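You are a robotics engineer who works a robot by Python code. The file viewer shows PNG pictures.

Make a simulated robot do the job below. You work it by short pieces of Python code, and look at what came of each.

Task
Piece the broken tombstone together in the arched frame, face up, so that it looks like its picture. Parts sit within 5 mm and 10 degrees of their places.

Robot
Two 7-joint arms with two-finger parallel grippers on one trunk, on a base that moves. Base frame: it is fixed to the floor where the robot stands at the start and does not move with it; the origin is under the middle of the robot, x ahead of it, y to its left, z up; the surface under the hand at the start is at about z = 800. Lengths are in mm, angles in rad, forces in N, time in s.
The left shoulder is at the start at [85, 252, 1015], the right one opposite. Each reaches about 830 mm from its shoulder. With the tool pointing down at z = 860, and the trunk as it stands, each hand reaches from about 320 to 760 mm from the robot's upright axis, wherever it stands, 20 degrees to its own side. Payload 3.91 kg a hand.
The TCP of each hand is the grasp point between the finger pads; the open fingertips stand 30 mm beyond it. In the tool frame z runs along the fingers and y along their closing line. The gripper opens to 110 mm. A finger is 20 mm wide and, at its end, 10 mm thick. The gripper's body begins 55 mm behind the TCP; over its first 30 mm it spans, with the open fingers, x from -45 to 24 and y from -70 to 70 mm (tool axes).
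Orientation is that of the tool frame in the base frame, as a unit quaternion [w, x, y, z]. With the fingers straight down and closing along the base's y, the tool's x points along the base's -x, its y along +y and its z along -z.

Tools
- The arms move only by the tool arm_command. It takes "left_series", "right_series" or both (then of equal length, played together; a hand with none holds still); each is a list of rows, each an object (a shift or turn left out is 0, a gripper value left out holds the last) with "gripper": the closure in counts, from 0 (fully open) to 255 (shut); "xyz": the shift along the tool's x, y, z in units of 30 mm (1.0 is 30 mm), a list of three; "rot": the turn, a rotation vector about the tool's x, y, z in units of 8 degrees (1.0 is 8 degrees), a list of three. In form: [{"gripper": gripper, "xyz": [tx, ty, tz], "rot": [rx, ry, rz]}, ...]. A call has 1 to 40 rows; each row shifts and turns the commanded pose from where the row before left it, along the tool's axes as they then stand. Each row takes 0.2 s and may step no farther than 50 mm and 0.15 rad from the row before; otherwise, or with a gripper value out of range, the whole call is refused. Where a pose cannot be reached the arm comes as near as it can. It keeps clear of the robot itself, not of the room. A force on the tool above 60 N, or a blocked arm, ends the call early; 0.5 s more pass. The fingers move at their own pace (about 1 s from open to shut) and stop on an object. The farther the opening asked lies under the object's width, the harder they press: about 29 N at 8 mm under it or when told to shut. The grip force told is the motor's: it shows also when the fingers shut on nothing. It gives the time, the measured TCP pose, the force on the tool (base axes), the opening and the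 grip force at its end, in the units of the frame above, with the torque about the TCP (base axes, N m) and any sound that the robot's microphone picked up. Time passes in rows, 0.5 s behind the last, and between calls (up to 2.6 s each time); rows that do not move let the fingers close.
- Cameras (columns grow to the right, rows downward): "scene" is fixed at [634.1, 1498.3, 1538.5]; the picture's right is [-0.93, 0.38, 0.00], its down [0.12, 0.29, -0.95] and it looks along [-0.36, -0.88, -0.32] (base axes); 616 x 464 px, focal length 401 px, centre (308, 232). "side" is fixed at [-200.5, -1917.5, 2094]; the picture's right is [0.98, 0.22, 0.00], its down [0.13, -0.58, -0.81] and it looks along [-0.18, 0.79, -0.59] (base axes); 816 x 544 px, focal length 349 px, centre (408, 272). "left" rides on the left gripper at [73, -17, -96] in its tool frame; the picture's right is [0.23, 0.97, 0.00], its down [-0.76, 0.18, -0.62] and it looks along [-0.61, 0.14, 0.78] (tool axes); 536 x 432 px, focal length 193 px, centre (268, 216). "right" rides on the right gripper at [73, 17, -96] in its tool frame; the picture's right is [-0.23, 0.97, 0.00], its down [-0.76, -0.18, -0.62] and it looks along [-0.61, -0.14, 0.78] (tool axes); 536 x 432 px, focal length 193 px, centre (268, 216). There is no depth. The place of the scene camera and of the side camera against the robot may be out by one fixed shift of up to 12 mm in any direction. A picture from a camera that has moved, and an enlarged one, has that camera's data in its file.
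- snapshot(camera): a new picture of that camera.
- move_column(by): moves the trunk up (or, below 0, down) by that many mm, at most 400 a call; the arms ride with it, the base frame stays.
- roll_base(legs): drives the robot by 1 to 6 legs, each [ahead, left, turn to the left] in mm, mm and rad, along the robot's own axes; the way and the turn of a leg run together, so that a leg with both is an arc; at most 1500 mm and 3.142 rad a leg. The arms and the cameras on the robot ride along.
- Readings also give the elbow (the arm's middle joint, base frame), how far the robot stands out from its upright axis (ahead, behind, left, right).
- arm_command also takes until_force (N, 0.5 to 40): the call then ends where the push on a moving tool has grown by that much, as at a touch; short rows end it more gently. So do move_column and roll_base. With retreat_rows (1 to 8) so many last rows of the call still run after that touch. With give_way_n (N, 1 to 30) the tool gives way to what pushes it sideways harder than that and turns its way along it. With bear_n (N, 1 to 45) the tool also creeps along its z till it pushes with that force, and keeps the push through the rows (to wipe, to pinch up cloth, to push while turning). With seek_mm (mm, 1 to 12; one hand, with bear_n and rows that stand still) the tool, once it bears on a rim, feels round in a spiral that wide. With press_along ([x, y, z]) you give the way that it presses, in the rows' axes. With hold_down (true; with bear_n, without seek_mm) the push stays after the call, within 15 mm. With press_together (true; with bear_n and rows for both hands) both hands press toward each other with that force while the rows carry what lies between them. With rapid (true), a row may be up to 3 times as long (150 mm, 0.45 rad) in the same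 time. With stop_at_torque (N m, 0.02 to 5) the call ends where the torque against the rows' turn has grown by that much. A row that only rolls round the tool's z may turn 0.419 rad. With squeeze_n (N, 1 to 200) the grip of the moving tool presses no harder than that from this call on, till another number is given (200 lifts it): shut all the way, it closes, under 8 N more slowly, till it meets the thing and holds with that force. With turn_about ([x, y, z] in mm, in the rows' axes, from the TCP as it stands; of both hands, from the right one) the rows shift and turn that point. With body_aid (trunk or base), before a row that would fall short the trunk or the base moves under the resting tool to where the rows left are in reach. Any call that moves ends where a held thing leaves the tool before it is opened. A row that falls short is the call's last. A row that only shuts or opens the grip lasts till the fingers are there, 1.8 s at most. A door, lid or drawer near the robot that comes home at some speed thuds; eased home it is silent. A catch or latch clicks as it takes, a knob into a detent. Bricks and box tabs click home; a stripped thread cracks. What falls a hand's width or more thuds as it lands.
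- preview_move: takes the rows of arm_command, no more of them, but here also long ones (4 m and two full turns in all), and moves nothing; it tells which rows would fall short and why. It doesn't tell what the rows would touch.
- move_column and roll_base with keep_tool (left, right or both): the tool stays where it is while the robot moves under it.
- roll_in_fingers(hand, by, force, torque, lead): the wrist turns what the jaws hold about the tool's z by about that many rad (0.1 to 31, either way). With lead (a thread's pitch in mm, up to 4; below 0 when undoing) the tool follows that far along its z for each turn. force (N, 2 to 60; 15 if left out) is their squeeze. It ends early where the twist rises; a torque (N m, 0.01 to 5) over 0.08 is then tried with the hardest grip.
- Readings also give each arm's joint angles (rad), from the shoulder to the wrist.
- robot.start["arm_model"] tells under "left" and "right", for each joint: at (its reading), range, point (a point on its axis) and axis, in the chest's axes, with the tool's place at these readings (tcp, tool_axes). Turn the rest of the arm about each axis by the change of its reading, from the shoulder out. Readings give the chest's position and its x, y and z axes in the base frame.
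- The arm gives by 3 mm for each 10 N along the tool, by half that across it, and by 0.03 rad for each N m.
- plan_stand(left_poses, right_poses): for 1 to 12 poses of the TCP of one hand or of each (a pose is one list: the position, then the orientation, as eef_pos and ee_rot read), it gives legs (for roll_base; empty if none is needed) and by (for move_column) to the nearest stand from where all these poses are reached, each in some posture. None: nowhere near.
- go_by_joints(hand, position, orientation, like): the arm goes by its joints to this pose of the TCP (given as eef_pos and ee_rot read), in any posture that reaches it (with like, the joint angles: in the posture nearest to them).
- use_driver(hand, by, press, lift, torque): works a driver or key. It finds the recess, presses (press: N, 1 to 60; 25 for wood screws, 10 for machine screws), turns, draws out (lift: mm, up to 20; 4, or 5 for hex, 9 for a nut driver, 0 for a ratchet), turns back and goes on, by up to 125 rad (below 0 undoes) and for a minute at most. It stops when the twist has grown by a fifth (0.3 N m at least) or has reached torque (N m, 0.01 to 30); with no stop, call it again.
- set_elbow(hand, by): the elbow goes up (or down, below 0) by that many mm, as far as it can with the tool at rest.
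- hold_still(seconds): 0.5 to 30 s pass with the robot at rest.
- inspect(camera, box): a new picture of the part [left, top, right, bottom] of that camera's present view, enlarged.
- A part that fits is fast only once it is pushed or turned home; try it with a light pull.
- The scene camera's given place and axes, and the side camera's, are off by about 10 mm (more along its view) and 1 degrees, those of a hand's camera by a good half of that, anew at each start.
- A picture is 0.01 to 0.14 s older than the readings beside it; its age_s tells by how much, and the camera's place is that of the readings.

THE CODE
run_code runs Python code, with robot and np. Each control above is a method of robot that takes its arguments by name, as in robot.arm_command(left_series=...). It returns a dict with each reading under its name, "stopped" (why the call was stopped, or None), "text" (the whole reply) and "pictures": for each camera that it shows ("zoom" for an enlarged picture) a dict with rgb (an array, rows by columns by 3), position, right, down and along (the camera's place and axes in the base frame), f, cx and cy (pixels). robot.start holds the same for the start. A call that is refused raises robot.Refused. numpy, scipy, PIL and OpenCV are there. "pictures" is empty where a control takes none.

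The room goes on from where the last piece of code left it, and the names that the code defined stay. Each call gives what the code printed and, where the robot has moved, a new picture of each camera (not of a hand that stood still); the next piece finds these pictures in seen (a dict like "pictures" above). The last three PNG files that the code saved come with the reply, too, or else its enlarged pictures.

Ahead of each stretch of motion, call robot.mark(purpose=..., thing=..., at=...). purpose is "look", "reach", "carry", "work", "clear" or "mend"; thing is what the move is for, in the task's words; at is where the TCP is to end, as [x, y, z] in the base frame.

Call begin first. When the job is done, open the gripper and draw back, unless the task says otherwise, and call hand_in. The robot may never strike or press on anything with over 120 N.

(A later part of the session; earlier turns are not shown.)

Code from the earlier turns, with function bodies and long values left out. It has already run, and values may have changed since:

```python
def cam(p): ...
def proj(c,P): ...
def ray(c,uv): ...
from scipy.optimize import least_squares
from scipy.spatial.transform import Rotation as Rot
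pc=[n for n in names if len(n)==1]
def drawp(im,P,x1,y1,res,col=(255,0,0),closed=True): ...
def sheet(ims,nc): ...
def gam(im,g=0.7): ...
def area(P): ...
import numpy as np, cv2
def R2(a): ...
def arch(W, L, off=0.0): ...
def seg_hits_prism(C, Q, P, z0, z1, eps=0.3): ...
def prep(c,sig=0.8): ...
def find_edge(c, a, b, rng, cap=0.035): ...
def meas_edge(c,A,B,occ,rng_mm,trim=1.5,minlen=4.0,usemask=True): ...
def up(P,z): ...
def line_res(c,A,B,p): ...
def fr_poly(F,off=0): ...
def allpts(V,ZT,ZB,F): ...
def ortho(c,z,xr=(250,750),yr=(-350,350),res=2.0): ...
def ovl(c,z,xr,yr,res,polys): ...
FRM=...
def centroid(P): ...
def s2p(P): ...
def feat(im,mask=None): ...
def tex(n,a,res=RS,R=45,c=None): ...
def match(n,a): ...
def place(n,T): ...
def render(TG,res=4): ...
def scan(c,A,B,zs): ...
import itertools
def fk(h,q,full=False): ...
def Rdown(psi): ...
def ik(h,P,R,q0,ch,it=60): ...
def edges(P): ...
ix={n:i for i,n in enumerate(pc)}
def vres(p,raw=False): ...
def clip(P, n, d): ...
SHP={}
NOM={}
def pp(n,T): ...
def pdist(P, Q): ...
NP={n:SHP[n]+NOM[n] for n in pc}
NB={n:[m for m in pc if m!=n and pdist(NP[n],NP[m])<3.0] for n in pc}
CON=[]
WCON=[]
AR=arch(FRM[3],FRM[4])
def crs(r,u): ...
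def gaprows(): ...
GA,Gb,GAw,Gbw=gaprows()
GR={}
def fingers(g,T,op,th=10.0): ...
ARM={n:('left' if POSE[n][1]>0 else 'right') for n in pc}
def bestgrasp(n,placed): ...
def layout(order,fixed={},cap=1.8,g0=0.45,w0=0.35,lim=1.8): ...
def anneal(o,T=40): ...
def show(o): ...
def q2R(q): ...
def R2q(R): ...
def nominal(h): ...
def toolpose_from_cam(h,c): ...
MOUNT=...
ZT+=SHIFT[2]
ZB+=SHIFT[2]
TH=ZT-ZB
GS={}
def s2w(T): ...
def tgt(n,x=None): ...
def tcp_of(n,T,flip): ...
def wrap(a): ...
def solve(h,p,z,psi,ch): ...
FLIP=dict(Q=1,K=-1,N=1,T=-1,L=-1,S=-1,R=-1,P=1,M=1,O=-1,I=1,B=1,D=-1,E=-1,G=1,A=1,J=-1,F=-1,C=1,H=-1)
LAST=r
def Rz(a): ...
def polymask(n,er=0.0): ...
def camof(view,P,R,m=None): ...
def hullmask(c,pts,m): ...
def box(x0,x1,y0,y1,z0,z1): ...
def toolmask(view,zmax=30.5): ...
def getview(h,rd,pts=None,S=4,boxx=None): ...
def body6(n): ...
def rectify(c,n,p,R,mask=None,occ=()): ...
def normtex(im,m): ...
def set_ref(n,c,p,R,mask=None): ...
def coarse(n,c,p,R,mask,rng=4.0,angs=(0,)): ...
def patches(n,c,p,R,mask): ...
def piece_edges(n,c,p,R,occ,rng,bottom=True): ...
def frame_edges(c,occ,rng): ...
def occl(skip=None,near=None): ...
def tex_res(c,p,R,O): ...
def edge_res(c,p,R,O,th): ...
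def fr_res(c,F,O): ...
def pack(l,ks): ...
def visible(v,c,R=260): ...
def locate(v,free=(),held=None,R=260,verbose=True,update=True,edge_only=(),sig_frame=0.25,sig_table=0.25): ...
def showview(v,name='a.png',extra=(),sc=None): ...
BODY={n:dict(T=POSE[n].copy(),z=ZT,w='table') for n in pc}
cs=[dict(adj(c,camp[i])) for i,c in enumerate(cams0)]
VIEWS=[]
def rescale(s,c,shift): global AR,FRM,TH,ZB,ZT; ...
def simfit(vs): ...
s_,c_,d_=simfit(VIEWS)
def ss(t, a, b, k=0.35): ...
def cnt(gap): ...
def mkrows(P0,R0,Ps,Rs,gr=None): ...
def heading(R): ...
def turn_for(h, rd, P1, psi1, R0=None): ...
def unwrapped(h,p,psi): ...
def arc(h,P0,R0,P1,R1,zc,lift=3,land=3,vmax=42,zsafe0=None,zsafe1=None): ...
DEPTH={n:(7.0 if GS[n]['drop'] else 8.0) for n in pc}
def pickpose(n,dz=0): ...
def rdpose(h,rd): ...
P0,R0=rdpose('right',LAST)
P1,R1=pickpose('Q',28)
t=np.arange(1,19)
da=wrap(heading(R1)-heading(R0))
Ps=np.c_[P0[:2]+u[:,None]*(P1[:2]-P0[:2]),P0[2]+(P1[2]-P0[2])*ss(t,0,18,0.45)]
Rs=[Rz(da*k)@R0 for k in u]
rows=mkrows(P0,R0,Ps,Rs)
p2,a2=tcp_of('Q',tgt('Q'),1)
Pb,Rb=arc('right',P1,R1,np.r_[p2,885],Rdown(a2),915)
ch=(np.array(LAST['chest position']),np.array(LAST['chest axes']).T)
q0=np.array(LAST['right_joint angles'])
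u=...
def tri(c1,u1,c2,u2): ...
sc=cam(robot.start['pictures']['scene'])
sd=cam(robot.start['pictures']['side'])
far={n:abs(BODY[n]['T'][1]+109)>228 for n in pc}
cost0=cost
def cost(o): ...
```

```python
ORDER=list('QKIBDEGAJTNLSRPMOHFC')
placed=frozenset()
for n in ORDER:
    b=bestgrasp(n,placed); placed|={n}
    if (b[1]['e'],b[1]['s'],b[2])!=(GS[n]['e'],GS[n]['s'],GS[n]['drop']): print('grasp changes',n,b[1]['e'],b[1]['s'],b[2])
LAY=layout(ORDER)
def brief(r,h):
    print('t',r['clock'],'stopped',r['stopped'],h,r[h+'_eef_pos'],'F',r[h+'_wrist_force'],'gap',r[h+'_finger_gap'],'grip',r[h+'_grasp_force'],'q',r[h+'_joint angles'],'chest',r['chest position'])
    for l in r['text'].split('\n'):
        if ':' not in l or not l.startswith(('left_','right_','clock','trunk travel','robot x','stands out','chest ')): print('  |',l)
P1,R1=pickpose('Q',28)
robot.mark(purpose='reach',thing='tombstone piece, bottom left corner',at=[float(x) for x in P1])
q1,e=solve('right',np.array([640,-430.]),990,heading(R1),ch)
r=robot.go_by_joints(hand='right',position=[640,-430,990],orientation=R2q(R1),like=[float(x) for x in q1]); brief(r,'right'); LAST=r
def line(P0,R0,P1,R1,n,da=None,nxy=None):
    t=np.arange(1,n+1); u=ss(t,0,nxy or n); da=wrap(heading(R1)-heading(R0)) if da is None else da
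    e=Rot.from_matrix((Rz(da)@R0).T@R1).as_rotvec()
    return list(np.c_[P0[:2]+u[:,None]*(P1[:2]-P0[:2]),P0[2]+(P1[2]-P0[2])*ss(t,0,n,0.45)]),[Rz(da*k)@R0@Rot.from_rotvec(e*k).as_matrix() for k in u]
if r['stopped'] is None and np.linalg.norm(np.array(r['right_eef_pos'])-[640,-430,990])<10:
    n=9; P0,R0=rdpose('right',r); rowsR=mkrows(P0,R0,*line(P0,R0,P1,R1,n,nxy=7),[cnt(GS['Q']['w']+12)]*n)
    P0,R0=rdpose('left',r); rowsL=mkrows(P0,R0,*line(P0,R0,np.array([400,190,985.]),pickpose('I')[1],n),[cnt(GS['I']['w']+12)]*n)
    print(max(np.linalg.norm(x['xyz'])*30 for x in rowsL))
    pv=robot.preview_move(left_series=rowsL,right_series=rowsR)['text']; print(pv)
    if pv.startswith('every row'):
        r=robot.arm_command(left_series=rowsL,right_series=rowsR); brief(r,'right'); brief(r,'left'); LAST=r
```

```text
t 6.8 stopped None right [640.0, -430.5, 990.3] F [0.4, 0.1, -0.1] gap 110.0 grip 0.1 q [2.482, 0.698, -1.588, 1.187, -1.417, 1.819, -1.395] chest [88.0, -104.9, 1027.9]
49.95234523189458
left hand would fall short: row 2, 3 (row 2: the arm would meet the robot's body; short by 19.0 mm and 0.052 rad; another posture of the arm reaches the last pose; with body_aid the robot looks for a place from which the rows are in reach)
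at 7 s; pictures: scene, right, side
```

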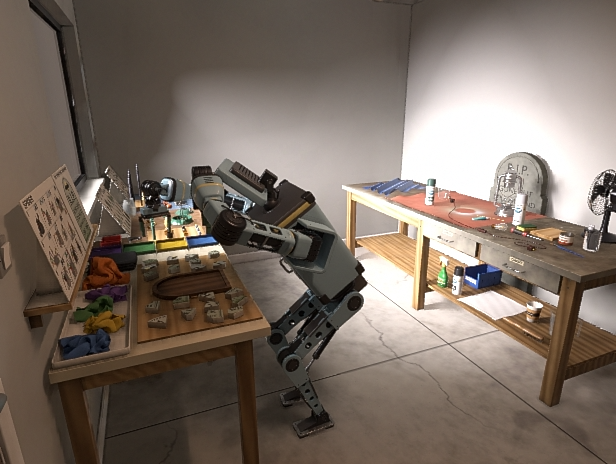

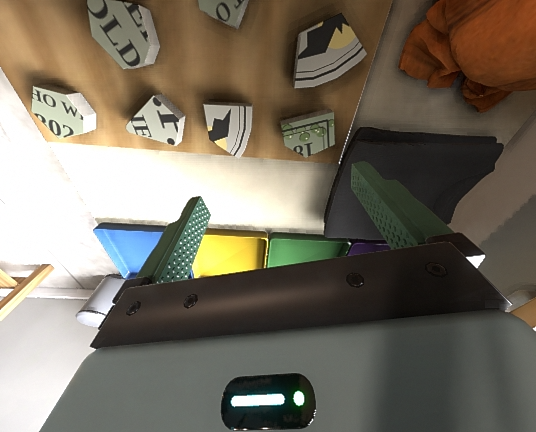

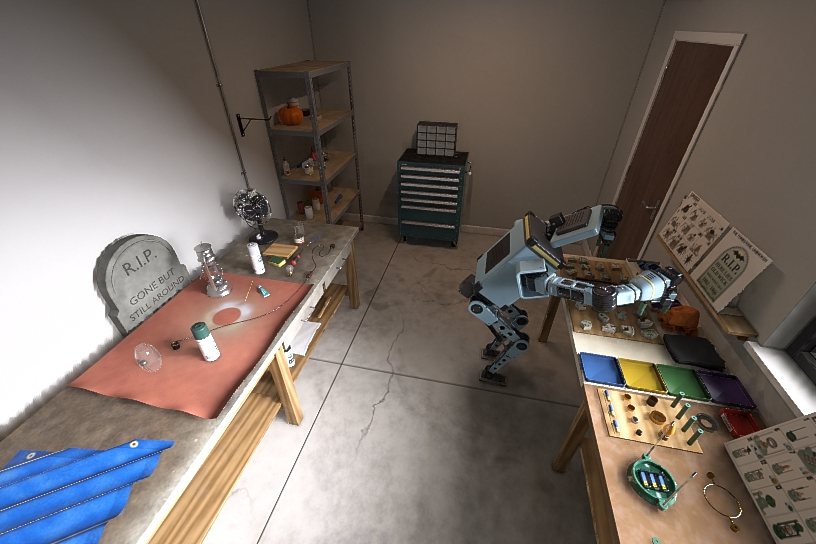

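```python
v=getview('right',LAST,S=4,boxx=[20,0,400,170]); VIEWS.append(locate(v,R=400))
n=13; P0,R0=rdpose('right',LAST); P1,R1=pickpose('Q',28)
Ps,Rs=line(P0,R0,P1,R1,9,nxy=7); Ps+= [Ps[-1]]*(n-9); Rs+=[Rs[-1]]*(n-9)
rowsR=mkrows(P0,R0,Ps,Rs,[cnt(GS['Q']['w']+12)]*n)
P0,R0=rdpose('left',LAST); PL1=np.array([410,190,965.]); RL1=pickpose('I')[1]; t=np.arange(1,n+1); u=ss(t,2,n); da=wrap(heading(RL1)-heading(R0))
Ps=np.c_[P0[:2]+u[:,None]*(PL1[:2]-P0[:2]),P0[2]+(PL1[2]-P0[2])*ss(t,0,8)]; Rs=[Rz(da*k)@R0 for k in u]
rowsL=mkrows(P0,R0,Ps,Rs,[cnt(GS['I']['w']+12)]*n)
pv=robot.preview_move(left_series=rowsL,right_series=rowsR)['text']; print(pv)
if pv.startswith('every row'):
    robot.mark(purpose='reach',thing='tombstone piece, bottom left corner',at=[float(x) for x in P1])
    r=robot.arm_command(left_series=rowsL,right_series=rowsR); brief(r,'right'); brief(r,'left'); LAST=r
    print('asked',P1,cnt(GS['Q']['w']+12),cnt(GS['I']['w']+12))
    v=getview('right',LAST,S=5); VIEWS.append(locate(v,free=['Q'])); showview(v)
```

```text
tool [ 641.31 -429.23  990.18] vs reading [2.41 2.44 1.04] mrad [ 1.4 -0.2 -0.6] lean [2.3 3.8]
 fit Lt:33/0.01 Le:7/0.08 Pt:33/0.01 Pe:6/0.04 Qt:34/0.01 Qe:5/0.08 Rt:24/0.02 Re:8/0.10 St:21/0.02 Se:5/0.04 Tt:23/0.01 Te:7/0.05
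 moved 
every row is in reach
t 9.7 stopped None right [688.9, -426.9, 881.2] F [-0.1, -0.7, 0.2] gap 74.8 grip 0.1 q [2.297, 0.597, -1.625, 0.998, -1.494, 1.63, -1.496] chest [88.5, -104.4, 1028.3]
  | left joints allow a turn about the tool's z of: [1.745, -4.189]
  | right joints allow a turn about the tool's z of: [4.538, -1.396]
t 9.7 stopped None left [411.1, 188.8, 965.4] F [-0.5, 0.4, -0.2] gap 59.7 grip 0.0 q [2.538, 1.169, -1.491, 2.22, -1.203, 1.801, -1.248] chest [88.5, -104.4, 1028.3]
  | left joints allow a turn about the tool's z of: [1.745, -4.189]
  | right joints allow a turn about the tool's z of: [4.538, -1.396]
asked [ 689.32654058 -426.57805533  881.39768337] 81 117
tool [ 690.22 -425.28  880.56] vs reading [-0.11  1.11  0.67] mrad [ 1.2  0.8 -0. ] lean [2.3 4.4]
 fit Lt:27/0.01 Le:6/0.12 Pt:31/0.02 Pe:8/0.09 Qt:34/0.02 Qe:6/0.15 St:17/0.02 Se:4/0.06
 moved Q(-0.08,-0.01,0.05d)
at 10 s; pictures: scene, right, left, side, a.png
```

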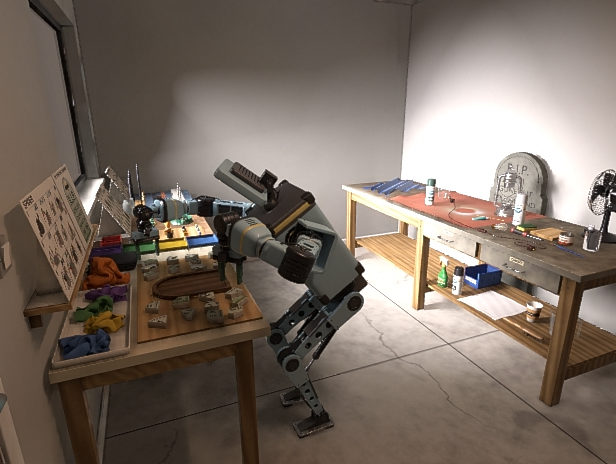

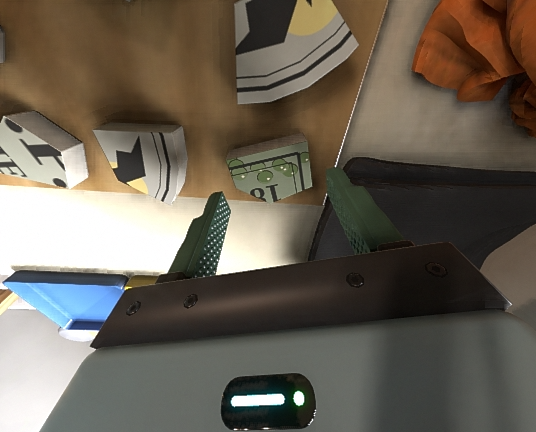

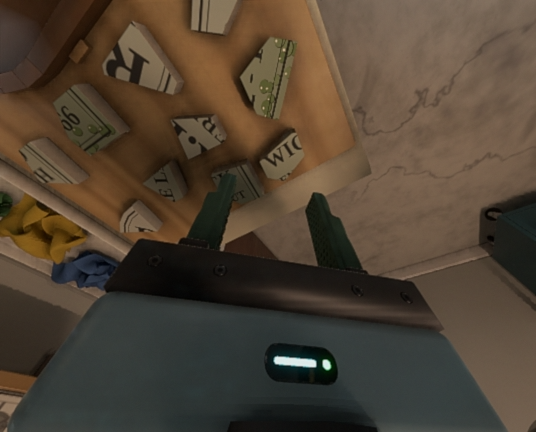

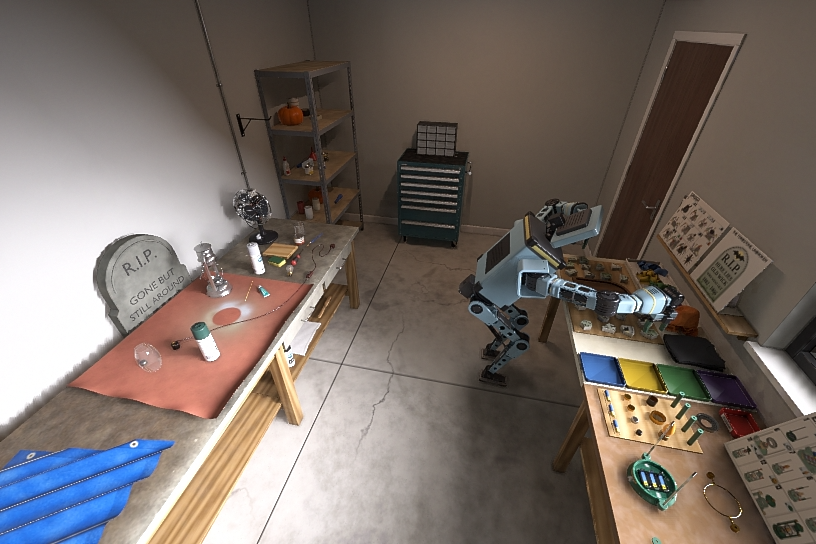

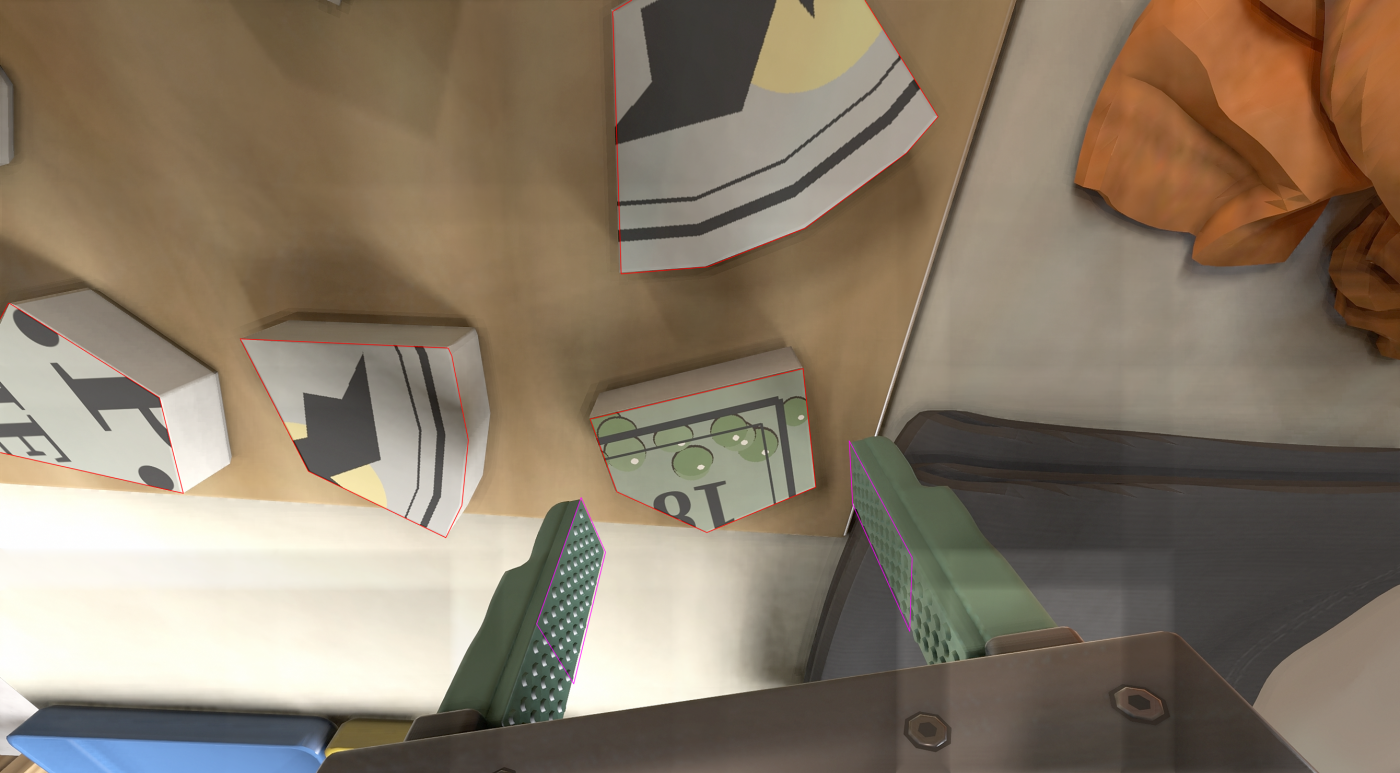

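```python
def refresh_ref(v,n):
    c=camof(v,v['P'],v['R']); T=BODY[n]['T'].copy(); z=BODY[n]['z']
    for rng in(0.7,0.5):
        O=pack(piece_edges(n,c,np.r_[T[:2],z],Rz(T[2]),occl(n,T[:2]),rng,bottom=False),('A','B','p1','p2','w','i'))
        if O is None: print('no edges'); return
        f=lambda q,raw=False:np.r_[(edge_res(c,np.r_[T[:2]+q[:2],z],Rz(T[2]+q[2]),O,TH)-q[3]*np.tile(O['w'],2)*k_)/0.06,(T+q[:3]-BODY[n]['T'])/[.15,.15,.005],q[3]/0.1]
        k_=np.tile(np.array([np.linalg.norm(proj(c,np.r_[T[:2],z]+[1,0,0])-proj(c,np.r_[T[:2],z]))]*len(O['w'])),2)
        o=least_squares(f,np.zeros(4),loss='soft_l1'); T=T+o.x[:3]
    e=edge_res(c,np.r_[T[:2],z],Rz(T[2]),O,TH).reshape(2,-1)
    print('edges',n,{int(i):tuple(float(x) for x in e[:,k].round(2)) for k,i in enumerate(O['i'])},'swell',o.x[3].round(2),'d',(T-BODY[n]['T']).round(3))
    im,ok=rectify(c,n,np.r_[T[:2],z],Rz(T[2]),v['mask']); cov=(ok&polymask(n,.7)).sum()/polymask(n,.7).sum()
    if cov>0.97: BODY[n]['T']=T; set_ref(n,c,*body6(n),v['mask'])
    else: print('kept the old print, cover',round(cov,2))
ZFT=lambda: FRM[7]+TH
def w2s(T): return np.r_[R2(-FRM[2])@(T[:2]-FRM[:2]),wrap(T[2]-FRM[2])]
def placed_(): return [n for n in pc if BODY[n]['w']=='frame']
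def gaps(n,T,others=None):
    P=pp(n,T); d={m:pdist(P,pp(m,BODY[m]['T'])) for m in (placed_() if others is None else others) if m!=n and m in NB[n]}
    F=fr_poly(FRM); _,no,_=edges(F); w=((F*no).sum(1)-(P@no.T).max(0))
    for j in np.where(w<6)[0]: d['w%d'%j]=w[j]
    return d
def plan_target(n):
    global LAY
    fx={m:w2s(BODY[m]['T'])-np.r_[NOM[m],0] for m in placed_()}
    for g0,w0,lim in((0.45,0.35,1.8),(0.35,0.3,2.0),(0.25,0.2,2.2),(0.1,0.1,2.5),(0,0,3),(-0.2,-0.1,3),(-0.5,-0.3,3)):
        x=layout(ORDER,fx,g0=g0,w0=w0,lim=lim)
        if x is not None: break
    LAY=x; T=tgt(n); best=None
    for d in itertools.product(np.arange(-3.6,3.61,0.15),repeat=2):
        if np.hypot(*d)>3.6: continue
        d=np.array(d); 
        if best is None: 
            P=pp(n,T); G0=[]; 
            for k,(a,b,rn,rm,u,g) in enumerate(CON):
                if n in(a,b) and BODY[b if a==n else a]['w']=='frame': G0.append((g+GA[k]@x[:60],R2(FRM[2])@u*(-1 if a==n else 1)))
            for k,(a,r_,u,g) in enumerate(WCON):
                if a==n: G0.append((g+GAw[k]@x[:60],-R2(FRM[2])@u))
            gv=np.array([a for a,_ in G0]); gn=np.array([b for _,b in G0])
        c=(gv+gn@d).min(); sc=min(c,2.2)-0.06*np.linalg.norm(d)
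        if best is None or sc>best[0]: best=(sc,d,c)
    print('target',n,'off its place',x[3*ix[n]:3*ix[n]+2].round(2),np.degrees(x[3*ix[n]+2]).round(2),'entry offset',best[1].round(1),'room',round(best[2],2),'least later room',x[120].round(2),'g0',g0)
    return T,best[1]
def tool_for(T,ztop,hp,hR):
    Rt=Rz(T[2])@hR.T; return np.r_[T[:2],ztop]-Rt@hp,Rt
def hover_z(n): return (ZFT() if any(BODY[m]['w']=='frame' for m in NB[n]) else FRM[6]+2)+6+TH
def check_path(h,Ps,Rs,gap,held=None,skip=()):
    worst=(99,)
    for k in range(len(Ps)-1):
      for a in(0,0.5):
        P=Ps[k]*(1-a)+Ps[k+1]*a; R=Rs[k] if a==0 else Rs[k]@Rot.from_rotvec(0.5*Rot.from_matrix(Rs[k].T@Rs[k+1]).as_rotvec()).as_matrix()
        parts=[(np.array([(10,sg*gap/2,30),(-10,sg*gap/2,30),(-10,sg*(gap/2+10),30),(10,sg*(gap/2+10),30)])@R.T+P,'finger') for sg in(1,-1)]
        if held: parts.append(((up(SHP[held[0]],-TH)@held[2].T+held[1])@R.T+P,'piece'))
        for Q,nm in parts:
            Q2=Q[:,:2] if area(Q[:,:2])>0 else Q[::-1,:2]; zb=Q[:,2].min()
            obs=[(m,pp(m,BODY[m]['T']),BODY[m]['z']) for m in pc if BODY[m]['w']!='hand' and m not in skip and np.linalg.norm(BODY[m]['T'][:2]-P[:2])<130]+[('frame',fr_poly(FRM,FRM[5]),FRM[6])]
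            for m,O,zt_ in obs:
                c=max(pdist(Q2,O),zb-zt_)
                if c<worst[0]: worst=(round(float(c),1),nm,m,k)
    return worst
def run(h,rows,**k):
    global LAST
    pv=robot.preview_move(**{h+'_series':rows})['text']
    if not pv.startswith('every row'): raise RuntimeError(pv)
    r=robot.arm_command(**{h+'_series':rows},**k); LAST=r; brief(r,h); return r
def brief(r,h):
    print('t',r['clock'],'stopped',r['stopped'],h,r[h+'_eef_pos'],'F',r[h+'_wrist_force'],'gap',r[h+'_finger_gap'],'grip',r[h+'_grasp_force'],'q',np.round(r[h+'_joint angles'],1).tolist())
    for l in r['text'].split('\n'):
        if not l.startswith(('left_','right_','clock','trunk travel','robot x','stands out','chest ','left joints','right joints')): print('  |',l)
HELD={}; PLAN={}
def pick_and_carry(n,v,under=5.0,via=None):
    h=ARM[n]; P0,R0=v['P'],v['R']; Pg,Rg=pickpose(n); g=GS[n]
    p,Rb=body6(n); hp,hR=Rg.T@(p-Pg),Rg.T@Rb
    T,d=plan_target(n); PLAN[n]=(T,d); Ph,Rh=tool_for(T+np.r_[d,0],hover_z(n),hp,hR)
    Pa,Ra=line(P0,R0,Pg,Rg,5,nxy=2); Pb,Rb_=arc(h,Pg,Rg,Ph,Rh,max(902,Ph[2]+10),lift=3,land=1)
    c1=check_path(h,[P0]+Pa,[R0]+Ra,v['gap'],skip=[n]); BODY[n]['w']='hand'; c2=check_path(h,[Pg]+Pb,[Rg]+Rb_,g['w'],(n,hp,hR)); BODY[n]['w']='table'
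    print('off by',(Pg-P0).round(1),'room down',c1,'room on the way',c2,'rows',len(Pb))
    assert c1[0]>1.5 and c2[0]>3.5
    rows1=mkrows(P0,R0,Pa+[Pg,Pg],Ra+[Rg,Rg],[None]*5+[cnt(g['w']-under),None]); rows2=mkrows(Pg,Rg,Pb,Rb_)
    pv=robot.preview_move(**{h+'_series':(rows1+rows2)[:40]})['text']
    if not pv.startswith('every row'): raise RuntimeError(pv)
    robot.mark(purpose='reach',thing='tombstone piece',at=[float(x) for x in Pg]); r=run(h,rows1)
    if r['stopped'] or abs(r[h+'_finger_gap']-g['w']+1)>3 or r[h+'_grasp_force']<6: raise RuntimeError('grip not as planned: width %.1f'%g['w'])
    BODY[n]['w']='hand'; HELD[h]=(n,hp,hR)
    robot.mark(purpose='carry',thing='tombstone piece to its place in the arched frame',at=[float(x) for x in tool_for(T,ZFT(),hp,hR)[0]]); r=run(h,rows2)
    if r['stopped']: raise RuntimeError('stopped')
    return look_held(n)
def look_held(n,S=4):
    h=ARM[n]; v=getview(h,LAST,S=S); locate(v,held=HELD[h],R=230); VIEWS.append(v); HELD[h]=v['held']
    _,hp,hR=v['held']; p=v['P']+v['R']@hp; R=v['R']@hR; T=np.r_[p[:2],heading(R)]; v['piece']=(T,p[2],R)
    print('piece: bottom over floor',round(p[2]-TH-FRM[7],2),'lean',(1e3*R[:2,2]).round(1),'off target',(T-PLAN[n][0])[:2].round(2),np.degrees(wrap(T[2]-PLAN[n][0][2])).round(2),'depth in grip',round(30-hp[2],2),'gaps',{k:round(float(x),2) for k,x in gaps(n,T).items()})
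    showview(v,extra=[up(pp(n,PLAN[n][0]),ZFT())]); return v
refresh_ref(v,'Q')
v=pick_and_carry('Q',v)
```

```text
edges Q {0: (-0.09, -0.06), 1: (-0.1, -0.07), 2: (-0.12, -0.1), 3: (-0.08, -0.08), 4: (-0.09, -0.25)} swell -0.09 d [-0.238  0.182  0.   ]
target Q off its place [-0.65  0.93] -0.0 entry offset [ 1.9 -2. ] room 2.27 least later room 1.59 g0 0.45
off by [ -1.2  -1.1 -27.2] room down (27.8, 'finger', 'P', 2) room on the way (9.1, 'piece', 'frame', 19) rows 20
t 11.6 stopped None right [688.2, -426.5, 852.3] F [0.0, -0.6, 0.8] gap 62.6 grip 17.2 q [2.3, 0.6, -1.6, 1.0, -1.5, 1.6, -1.5]
t 16.0 stopped None right [425.0, -48.3, 876.7] F [-0.2, -0.3, 0.0] gap 62.6 grip 16.7 q [2.3, 0.1, -1.6, 1.8, -1.4, 1.6, -1.5]
held coarse 0.9 [-0.5 -0.2  0. ]
held Q n 30 rms 0.023 shift [ 0.   -0.08 -0.81] turn [-0.17  0.21  0.03]
tool [425.27 -47.6  876.77] vs reading [-0.21 -0.22  1.29] mrad [0.5 0.  0.7] lean [-3.3 -0.9]
 fit Ft:17/0.02 Fe:5/0.14 Gt:14/0.02 Ge:4/0.07 Jt:21/0.01 Je:6/0.10 Nt:25/0.01 Ne:10/0.04 Ot:10/0.01 Oe:7/0.06 fr:20/0.08
 moved N(0.29,-0.20,0.06d)
piece: bottom over floor 17.9 lean [ 7.  -1.9] off target [ 1.51 -2.41] -0.18 depth in grip 8.81 gaps {'w13': 2.72, 'w14': 1.73}
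at 16 s; pictures: scene, right, side, a.png
```

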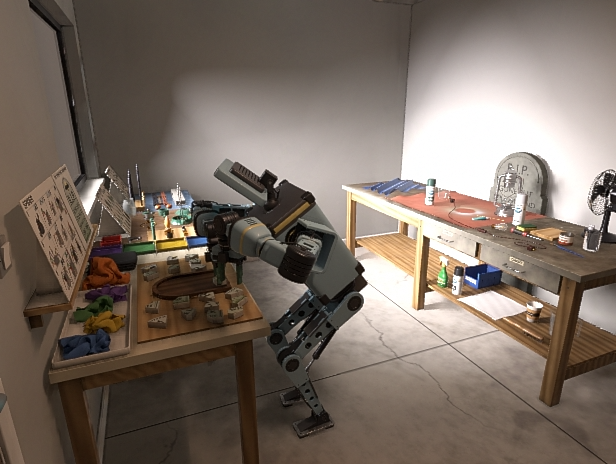

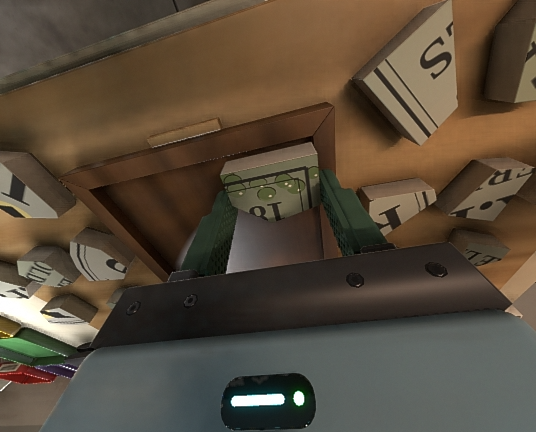

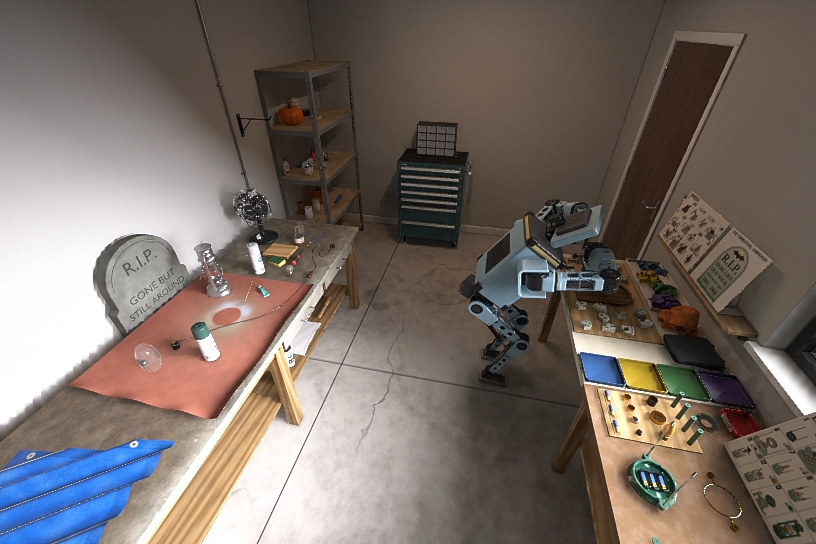

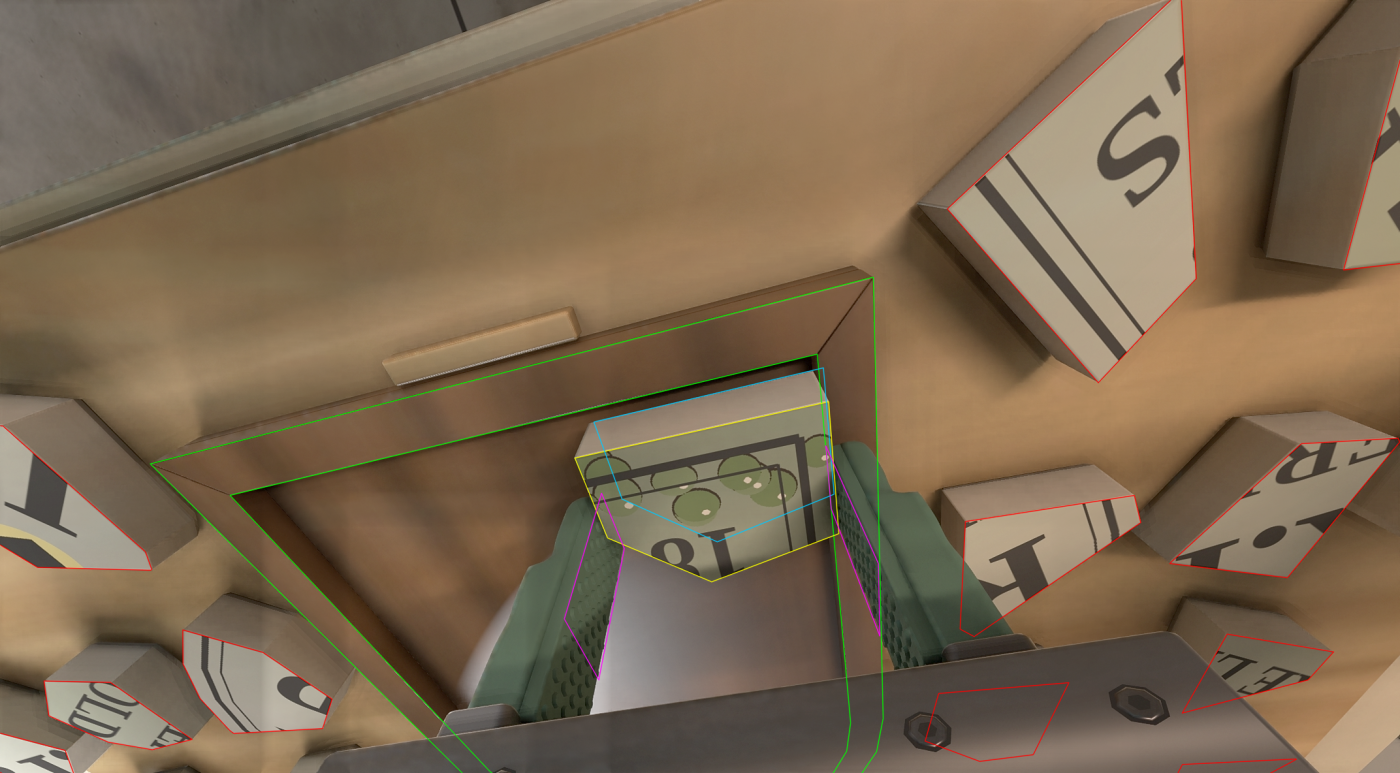

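```python
def lower(n,v,endz=None,force=3.5,T=None,d=None):
    """heights are of the piece's underside over the frame floor"""
    h=ARM[n]; _,hp,hR=v['held']; T=PLAN[n][0] if T is None else T; d=PLAN[n][1] if d is None else d
    z0=v['piece'][1]-TH-FRM[7]; rim=FRM[6]-FRM[7]; nb=any(BODY[m]['w']=='frame' for m in NB[n]); wall=any(w[0]==n for w in WCON)
    Pf,Rf=tool_for(T,ZFT(),hp,hR); fz=[(Rf@np.array([x,sg*y,30.])+Pf) for sg in(1,-1) for x in(-10,10) for y in(v['gap']/2,v['gap']/2+10)]
    low=min(p[2] for p in fz)
    F=[np.array([(10,sg*v['gap']/2,30),(-10,sg*v['gap']/2,30),(-10,sg*(v['gap']/2+14),30),(10,sg*(v['gap']/2+14),30)])@Rf.T+Pf for sg in(1,-1)]
    F=[q[:,:2] if area(q[:,:2])>0 else q[::-1,:2] for q in F]
    under=[m for m in placed_() if min(pdist(q+s_*d,pp(m,BODY[m]['T'])) for q in F for s_ in(0,0.5))<0.7]
    if endz is None: endz=ZFT()-low+0.9 if under else -0.4
    print('fingers over',under,'end height',round(endz,2),'fingers over the rim',round(low+endz-FRM[6],2))
    assert low+endz-FRM[6]>0.3
    top=TH if nb else rim; zs=[z0-min(2.0,(z0-top-2)/2),top+2.0,top+0.2,top-1.6] if z0>top+2.5 else [z0]
    z=zs[-1]
    while z-endz>1e-6:
        st=3.6
        if wall and nb and rim-1.5<z<rim+5.6: st=min(3.6,max(2.0,z-rim-1.5))
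        st=min(st,max(0.9,(z-endz)*0.6)); z=max(endz,z-st)
        if z-endz<0.3: z=endz
        zs.append(z)
    zs=np.array(zs); s0=min((rim if wall else top)-1.5,z0); s1=max(endz+0.4,1.5)
    if s0-s1<1.0: s0=top-3
    k=np.clip((s0-zs)/(s0-s1),0,1); k=k*k*(3-2*k); Ps=[];Rs=[]
    for z,kk in zip(zs,k):
        P,R=tool_for(T+np.r_[d*(1-kk),0],ZFT()+z,hp,hR); Ps.append(P); Rs.append(R)
    print('heights',zs.round(1),'slide',k.round(2))
    robot.mark(purpose='carry',thing='tombstone piece to its place in the arched frame',at=[float(x) for x in Ps[-1]])
    r=run(h,mkrows(v['P'],v['R'],Ps,Rs),until_force=force)
    v2=look_held(n); v2['endz']=endz; return v2
v=lower('Q',v,endz=-0.9)
```

```text
fingers over [] end height -0.9 fingers over the rim 0.59
heights [15.9 12.9 11.1  9.3  5.7  2.1  0.3 -0.9] slide [0.   0.   0.   0.   0.45 0.98 1.   1.  ]
t 18.3 stopped stopped in row 8 (right hand): the force on the tool changed by as much as was asked; the commanded pose now lies on the row's line, as far along as the tool got right [423.1, -46.4, 860.1] F [0.5, -0.1, 0.9] gap 62.6 grip 16.8 q [2.3, 0.1, -1.6, 1.8, -1.5, 1.5, -1.4]
  | stopped in row 8 (right hand): the force on the tool changed by as much as was asked; the commanded pose now lies on the row's line, as far along as the tool got
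held coarse 0.88 [0. 0. 0.]
held Q n 29 rms 0.041 shift [-0.    0.    0.01] turn [-0.03  0.03 -0.01]
tool [423.61 -46.11 860.58] vs reading [-0.25 -0.29  1.52] mrad [0.8 2.1 0.3] lean [ 4.5 -4.1]
 fit Ft:16/0.02 Fe:5/0.11 Gt:10/0.01 Ge:3/0.07 Jt:21/0.01 Je:6/0.08 fr:19/0.09
 moved 
piece: bottom over floor 1.66 lean [-0.1  0.7] off target [ 0.   -1.02] 0.27 depth in grip 8.8 gaps {'w13': 1.3, 'w14': 0.2}
at 18 s; pictures: scene, right, side, a.png
```

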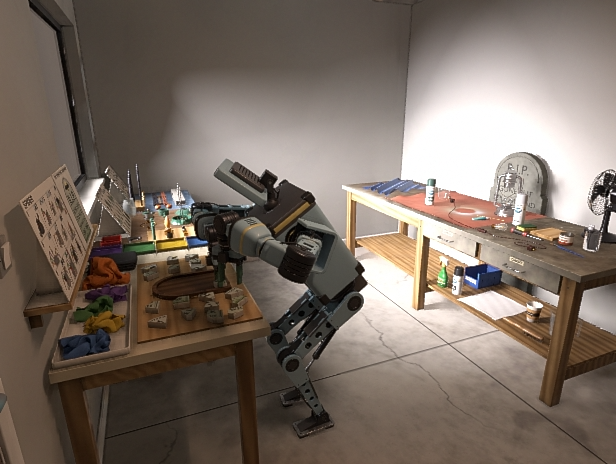

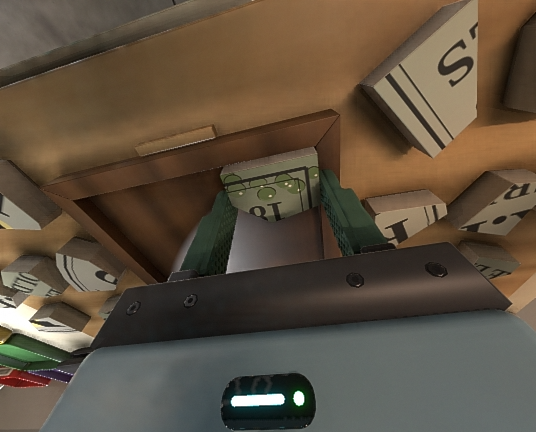

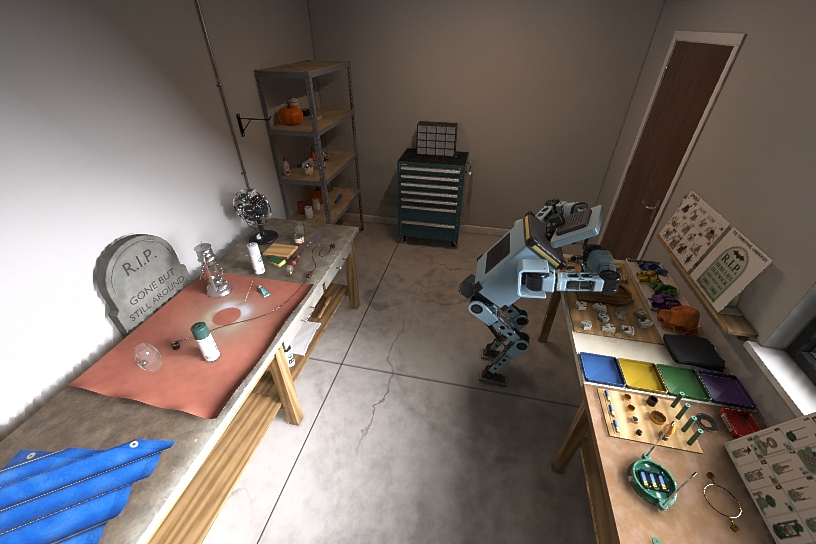

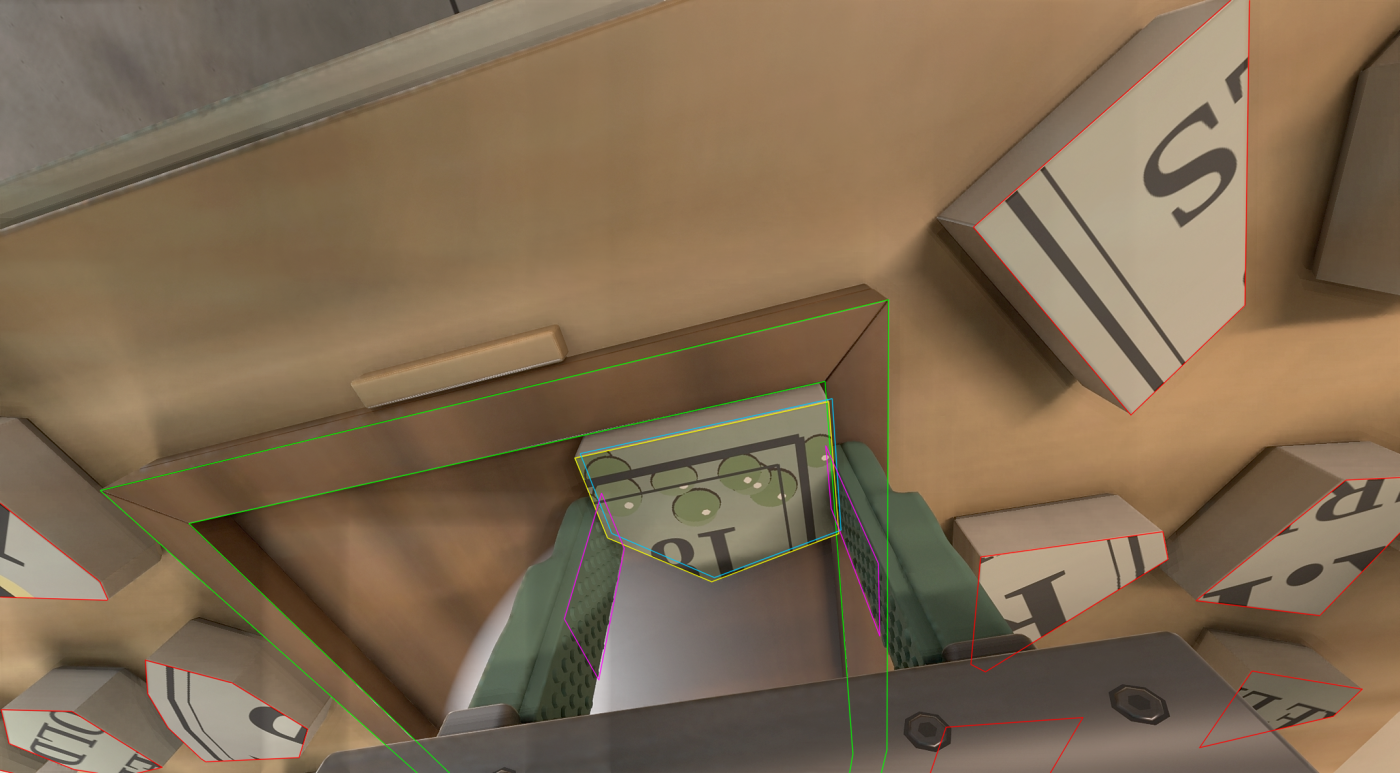

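```python
def nudge(n,v,dz=0.0,T=None,gain=1.0,force=5):
    h=ARM[n]; _,hp,hR=v['held']; T=PLAN[n][0] if T is None else T; Tc,z,R=v['piece']; e=T-Tc; e[2]=wrap(e[2]); e*=gain
    p=v['P']+v['R']@hp; R1=Rz(e[2])@v['R']; P1=p+[e[0],e[1],dz]-R1@hp
    robot.mark(purpose='carry',thing='tombstone piece to its place in the arched frame',at=[float(x) for x in P1])
    run(h,mkrows(v['P'],v['R'],[P1],[R1]),until_force=force); return look_held(n)
v=nudge('Q',v)
```

```text
t 18.8 stopped None right [423.7, -44.5, 860.8] F [0.9, -1.5, -0.6] gap 62.6 grip 16.9 q [2.3, 0.1, -1.6, 1.8, -1.5, 1.5, -1.4]
held coarse 0.88 [0. 0. 0.]
held Q n 29 rms 0.036 shift [-0.01 -0.01  0.01] turn [-0.02 -0.03  0.  ]
tool [423.43 -45.19 860.61] vs reading [ 0.75 -0.46  0.18] mrad [0.6 1.5 1.5] lean [ 4.5 -4.7]
 fit Ft:16/0.02 Fe:6/0.07 Gt:10/0.01 Ge:3/0.07 Jt:21/0.01 Je:6/0.08 fr:19/0.08
 moved 
piece: bottom over floor 1.67 lean [-0.7  1.1] off target [-0.16 -0.09] -0.1 depth in grip 8.79 gaps {'w13': 0.41, 'w14': 0.14}
at 19 s; pictures: scene, side, a.png
```

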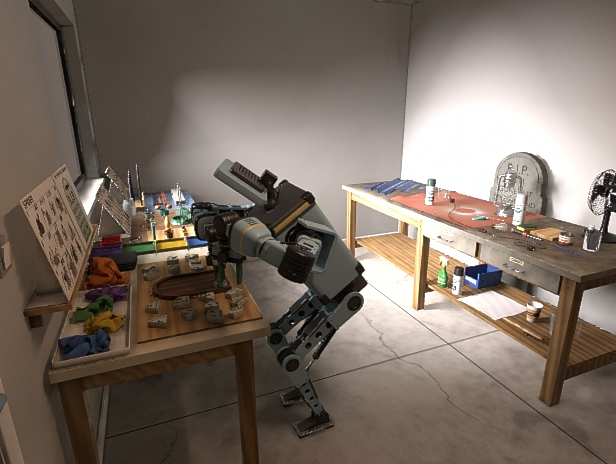

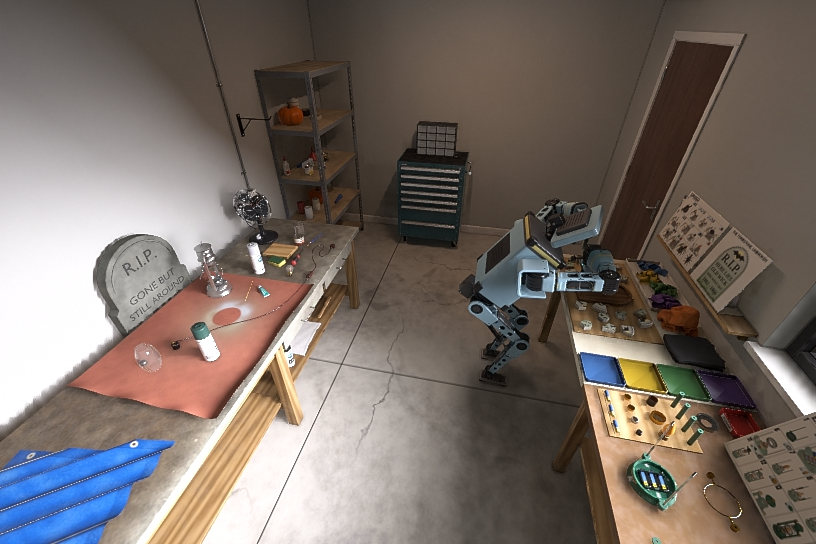

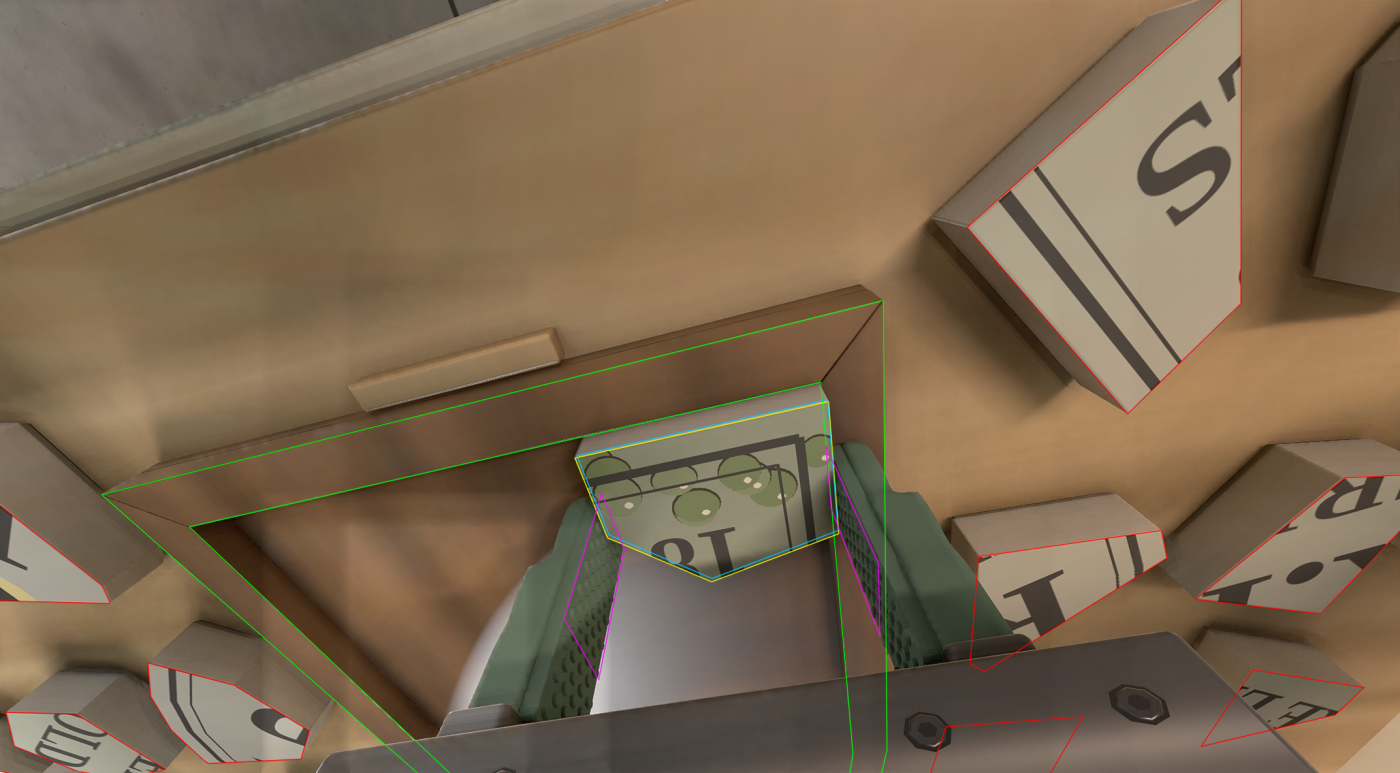

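```python
HOV=20.0
def margin_open(n):
    g=GS[n]
    for op in(6,5,4,3.5,3):
        F=fingers(g,BODY[n]['T'],op)
        obs=[pp(m,BODY[m]['T']) for m in pc if m!=n and BODY[m]['w']=='table']+[fr_poly(FRM,FRM[5])]
        if min(pdist(f,o) for f in F for o in obs)>2.6: break
    return g['w']+2*op
def release_and_go(n,v,nxt=None,goal=None,look=True,opn=7.0):
    h=ARM[n]; P0,R0=v['P'],v['R']; T=v['piece'][0]; w=v['gap']
    if goal is None: P1,R1=pickpose(nxt,HOV)
    else: P1,R1=goal
    old=dict(BODY[n]); BODY[n]=dict(T=T.copy(),z=ZFT(),w='frame')
    Pb,Rb=arc(h,P0,R0,P1,R1,max(895,P1[2]),lift=2,land=2); gap2=margin_open(nxt) if nxt else 80
    kk=next(i for i,p in enumerate(Pb) if p[2]-30>ZFT()+10)
    c=check_path(h,Pb[kk:],Rb[kk:],max(gap2,w+opn)); ex=max(np.linalg.norm(p[:2]-P0[:2]) for p in Pb[:kk])
    print('room',c,'drift while low',round(ex,2),'rows',len(Pb)); 
    rows=mkrows(P0,R0,[P0]+Pb,[R0]+Rb,[cnt(w+opn)]+[None]*(kk+1)+[cnt(gap2)]*(len(Pb)-kk-1))
    pv=robot.preview_move(**{h+'_series':rows})['text']
    if c[0]<5 or ex>1.0 or not pv.startswith('every row'): BODY[n]=old; raise RuntimeError(pv)
    robot.mark(purpose='clear',thing='tombstone piece in the frame',at=[float(x) for x in Pb[kk]]); 
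    if nxt and goal is None:
        # one flowing call: the mark for the reach is given for the whole stretch
        robot.mark(purpose='reach',thing='next tombstone piece (letting go of the last)',at=[float(x) for x in P1])
    r=run(h,rows); HELD.pop(h,None)
    if r['stopped']: raise RuntimeError('stopped')
    if look and goal is None: return look_pick(nxt)
def look_pick(n):
    h=ARM[n]; v=getview(h,LAST,S=5); locate(v,free=[n],R=230); VIEWS.append(v); refresh_ref(v,n); 
    Pg,Rg=pickpose(n); print('to the grasp',(Pg-v['P']).round(1),np.degrees(wrap(heading(Rg)-heading(v['R']))).round(2)); return v
FRM[7]+=1.5
v['piece']=(v['piece'][0],v['piece'][1],v['piece'][2])
v=release_and_go('Q',v,'K'); showview(v)
```

```text
room (12.5, 'finger', 'K', 25) drift while low 0.0 rows 29
t 25.4 stopped None right [697.8, -258.2, 873.0] F [0.0, 0.1, -0.2] gap 57.4 grip 0.0 q [2.3, 0.3, -1.7, 0.9, -1.4, 1.6, -0.0]
tool [ 701.12 -257.87  873.17] vs reading [2.05 1.14 0.7 ] mrad [-0.9 -2.7  0.8] lean [-2.9 -3.8]
 fit Kt:18/0.01 Ke:7/0.05 Lt:3/0.03 Le:7/0.09 Me:4/0.05 fr:17/0.13
 moved K(-0.38,-0.11,-0.10d)
edges K {0: (-0.04, -0.04), 1: (-0.09, -0.02), 2: (0.0, -0.03), 3: (-0.08, -0.12), 4: (0.11, -0.01)} swell -0.04 d [0.024 0.055 0.   ]
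to the grasp [ -2.5  -1.2 -19.8] -0.06
at 25 s; pictures: scene, right, side, a.png
```

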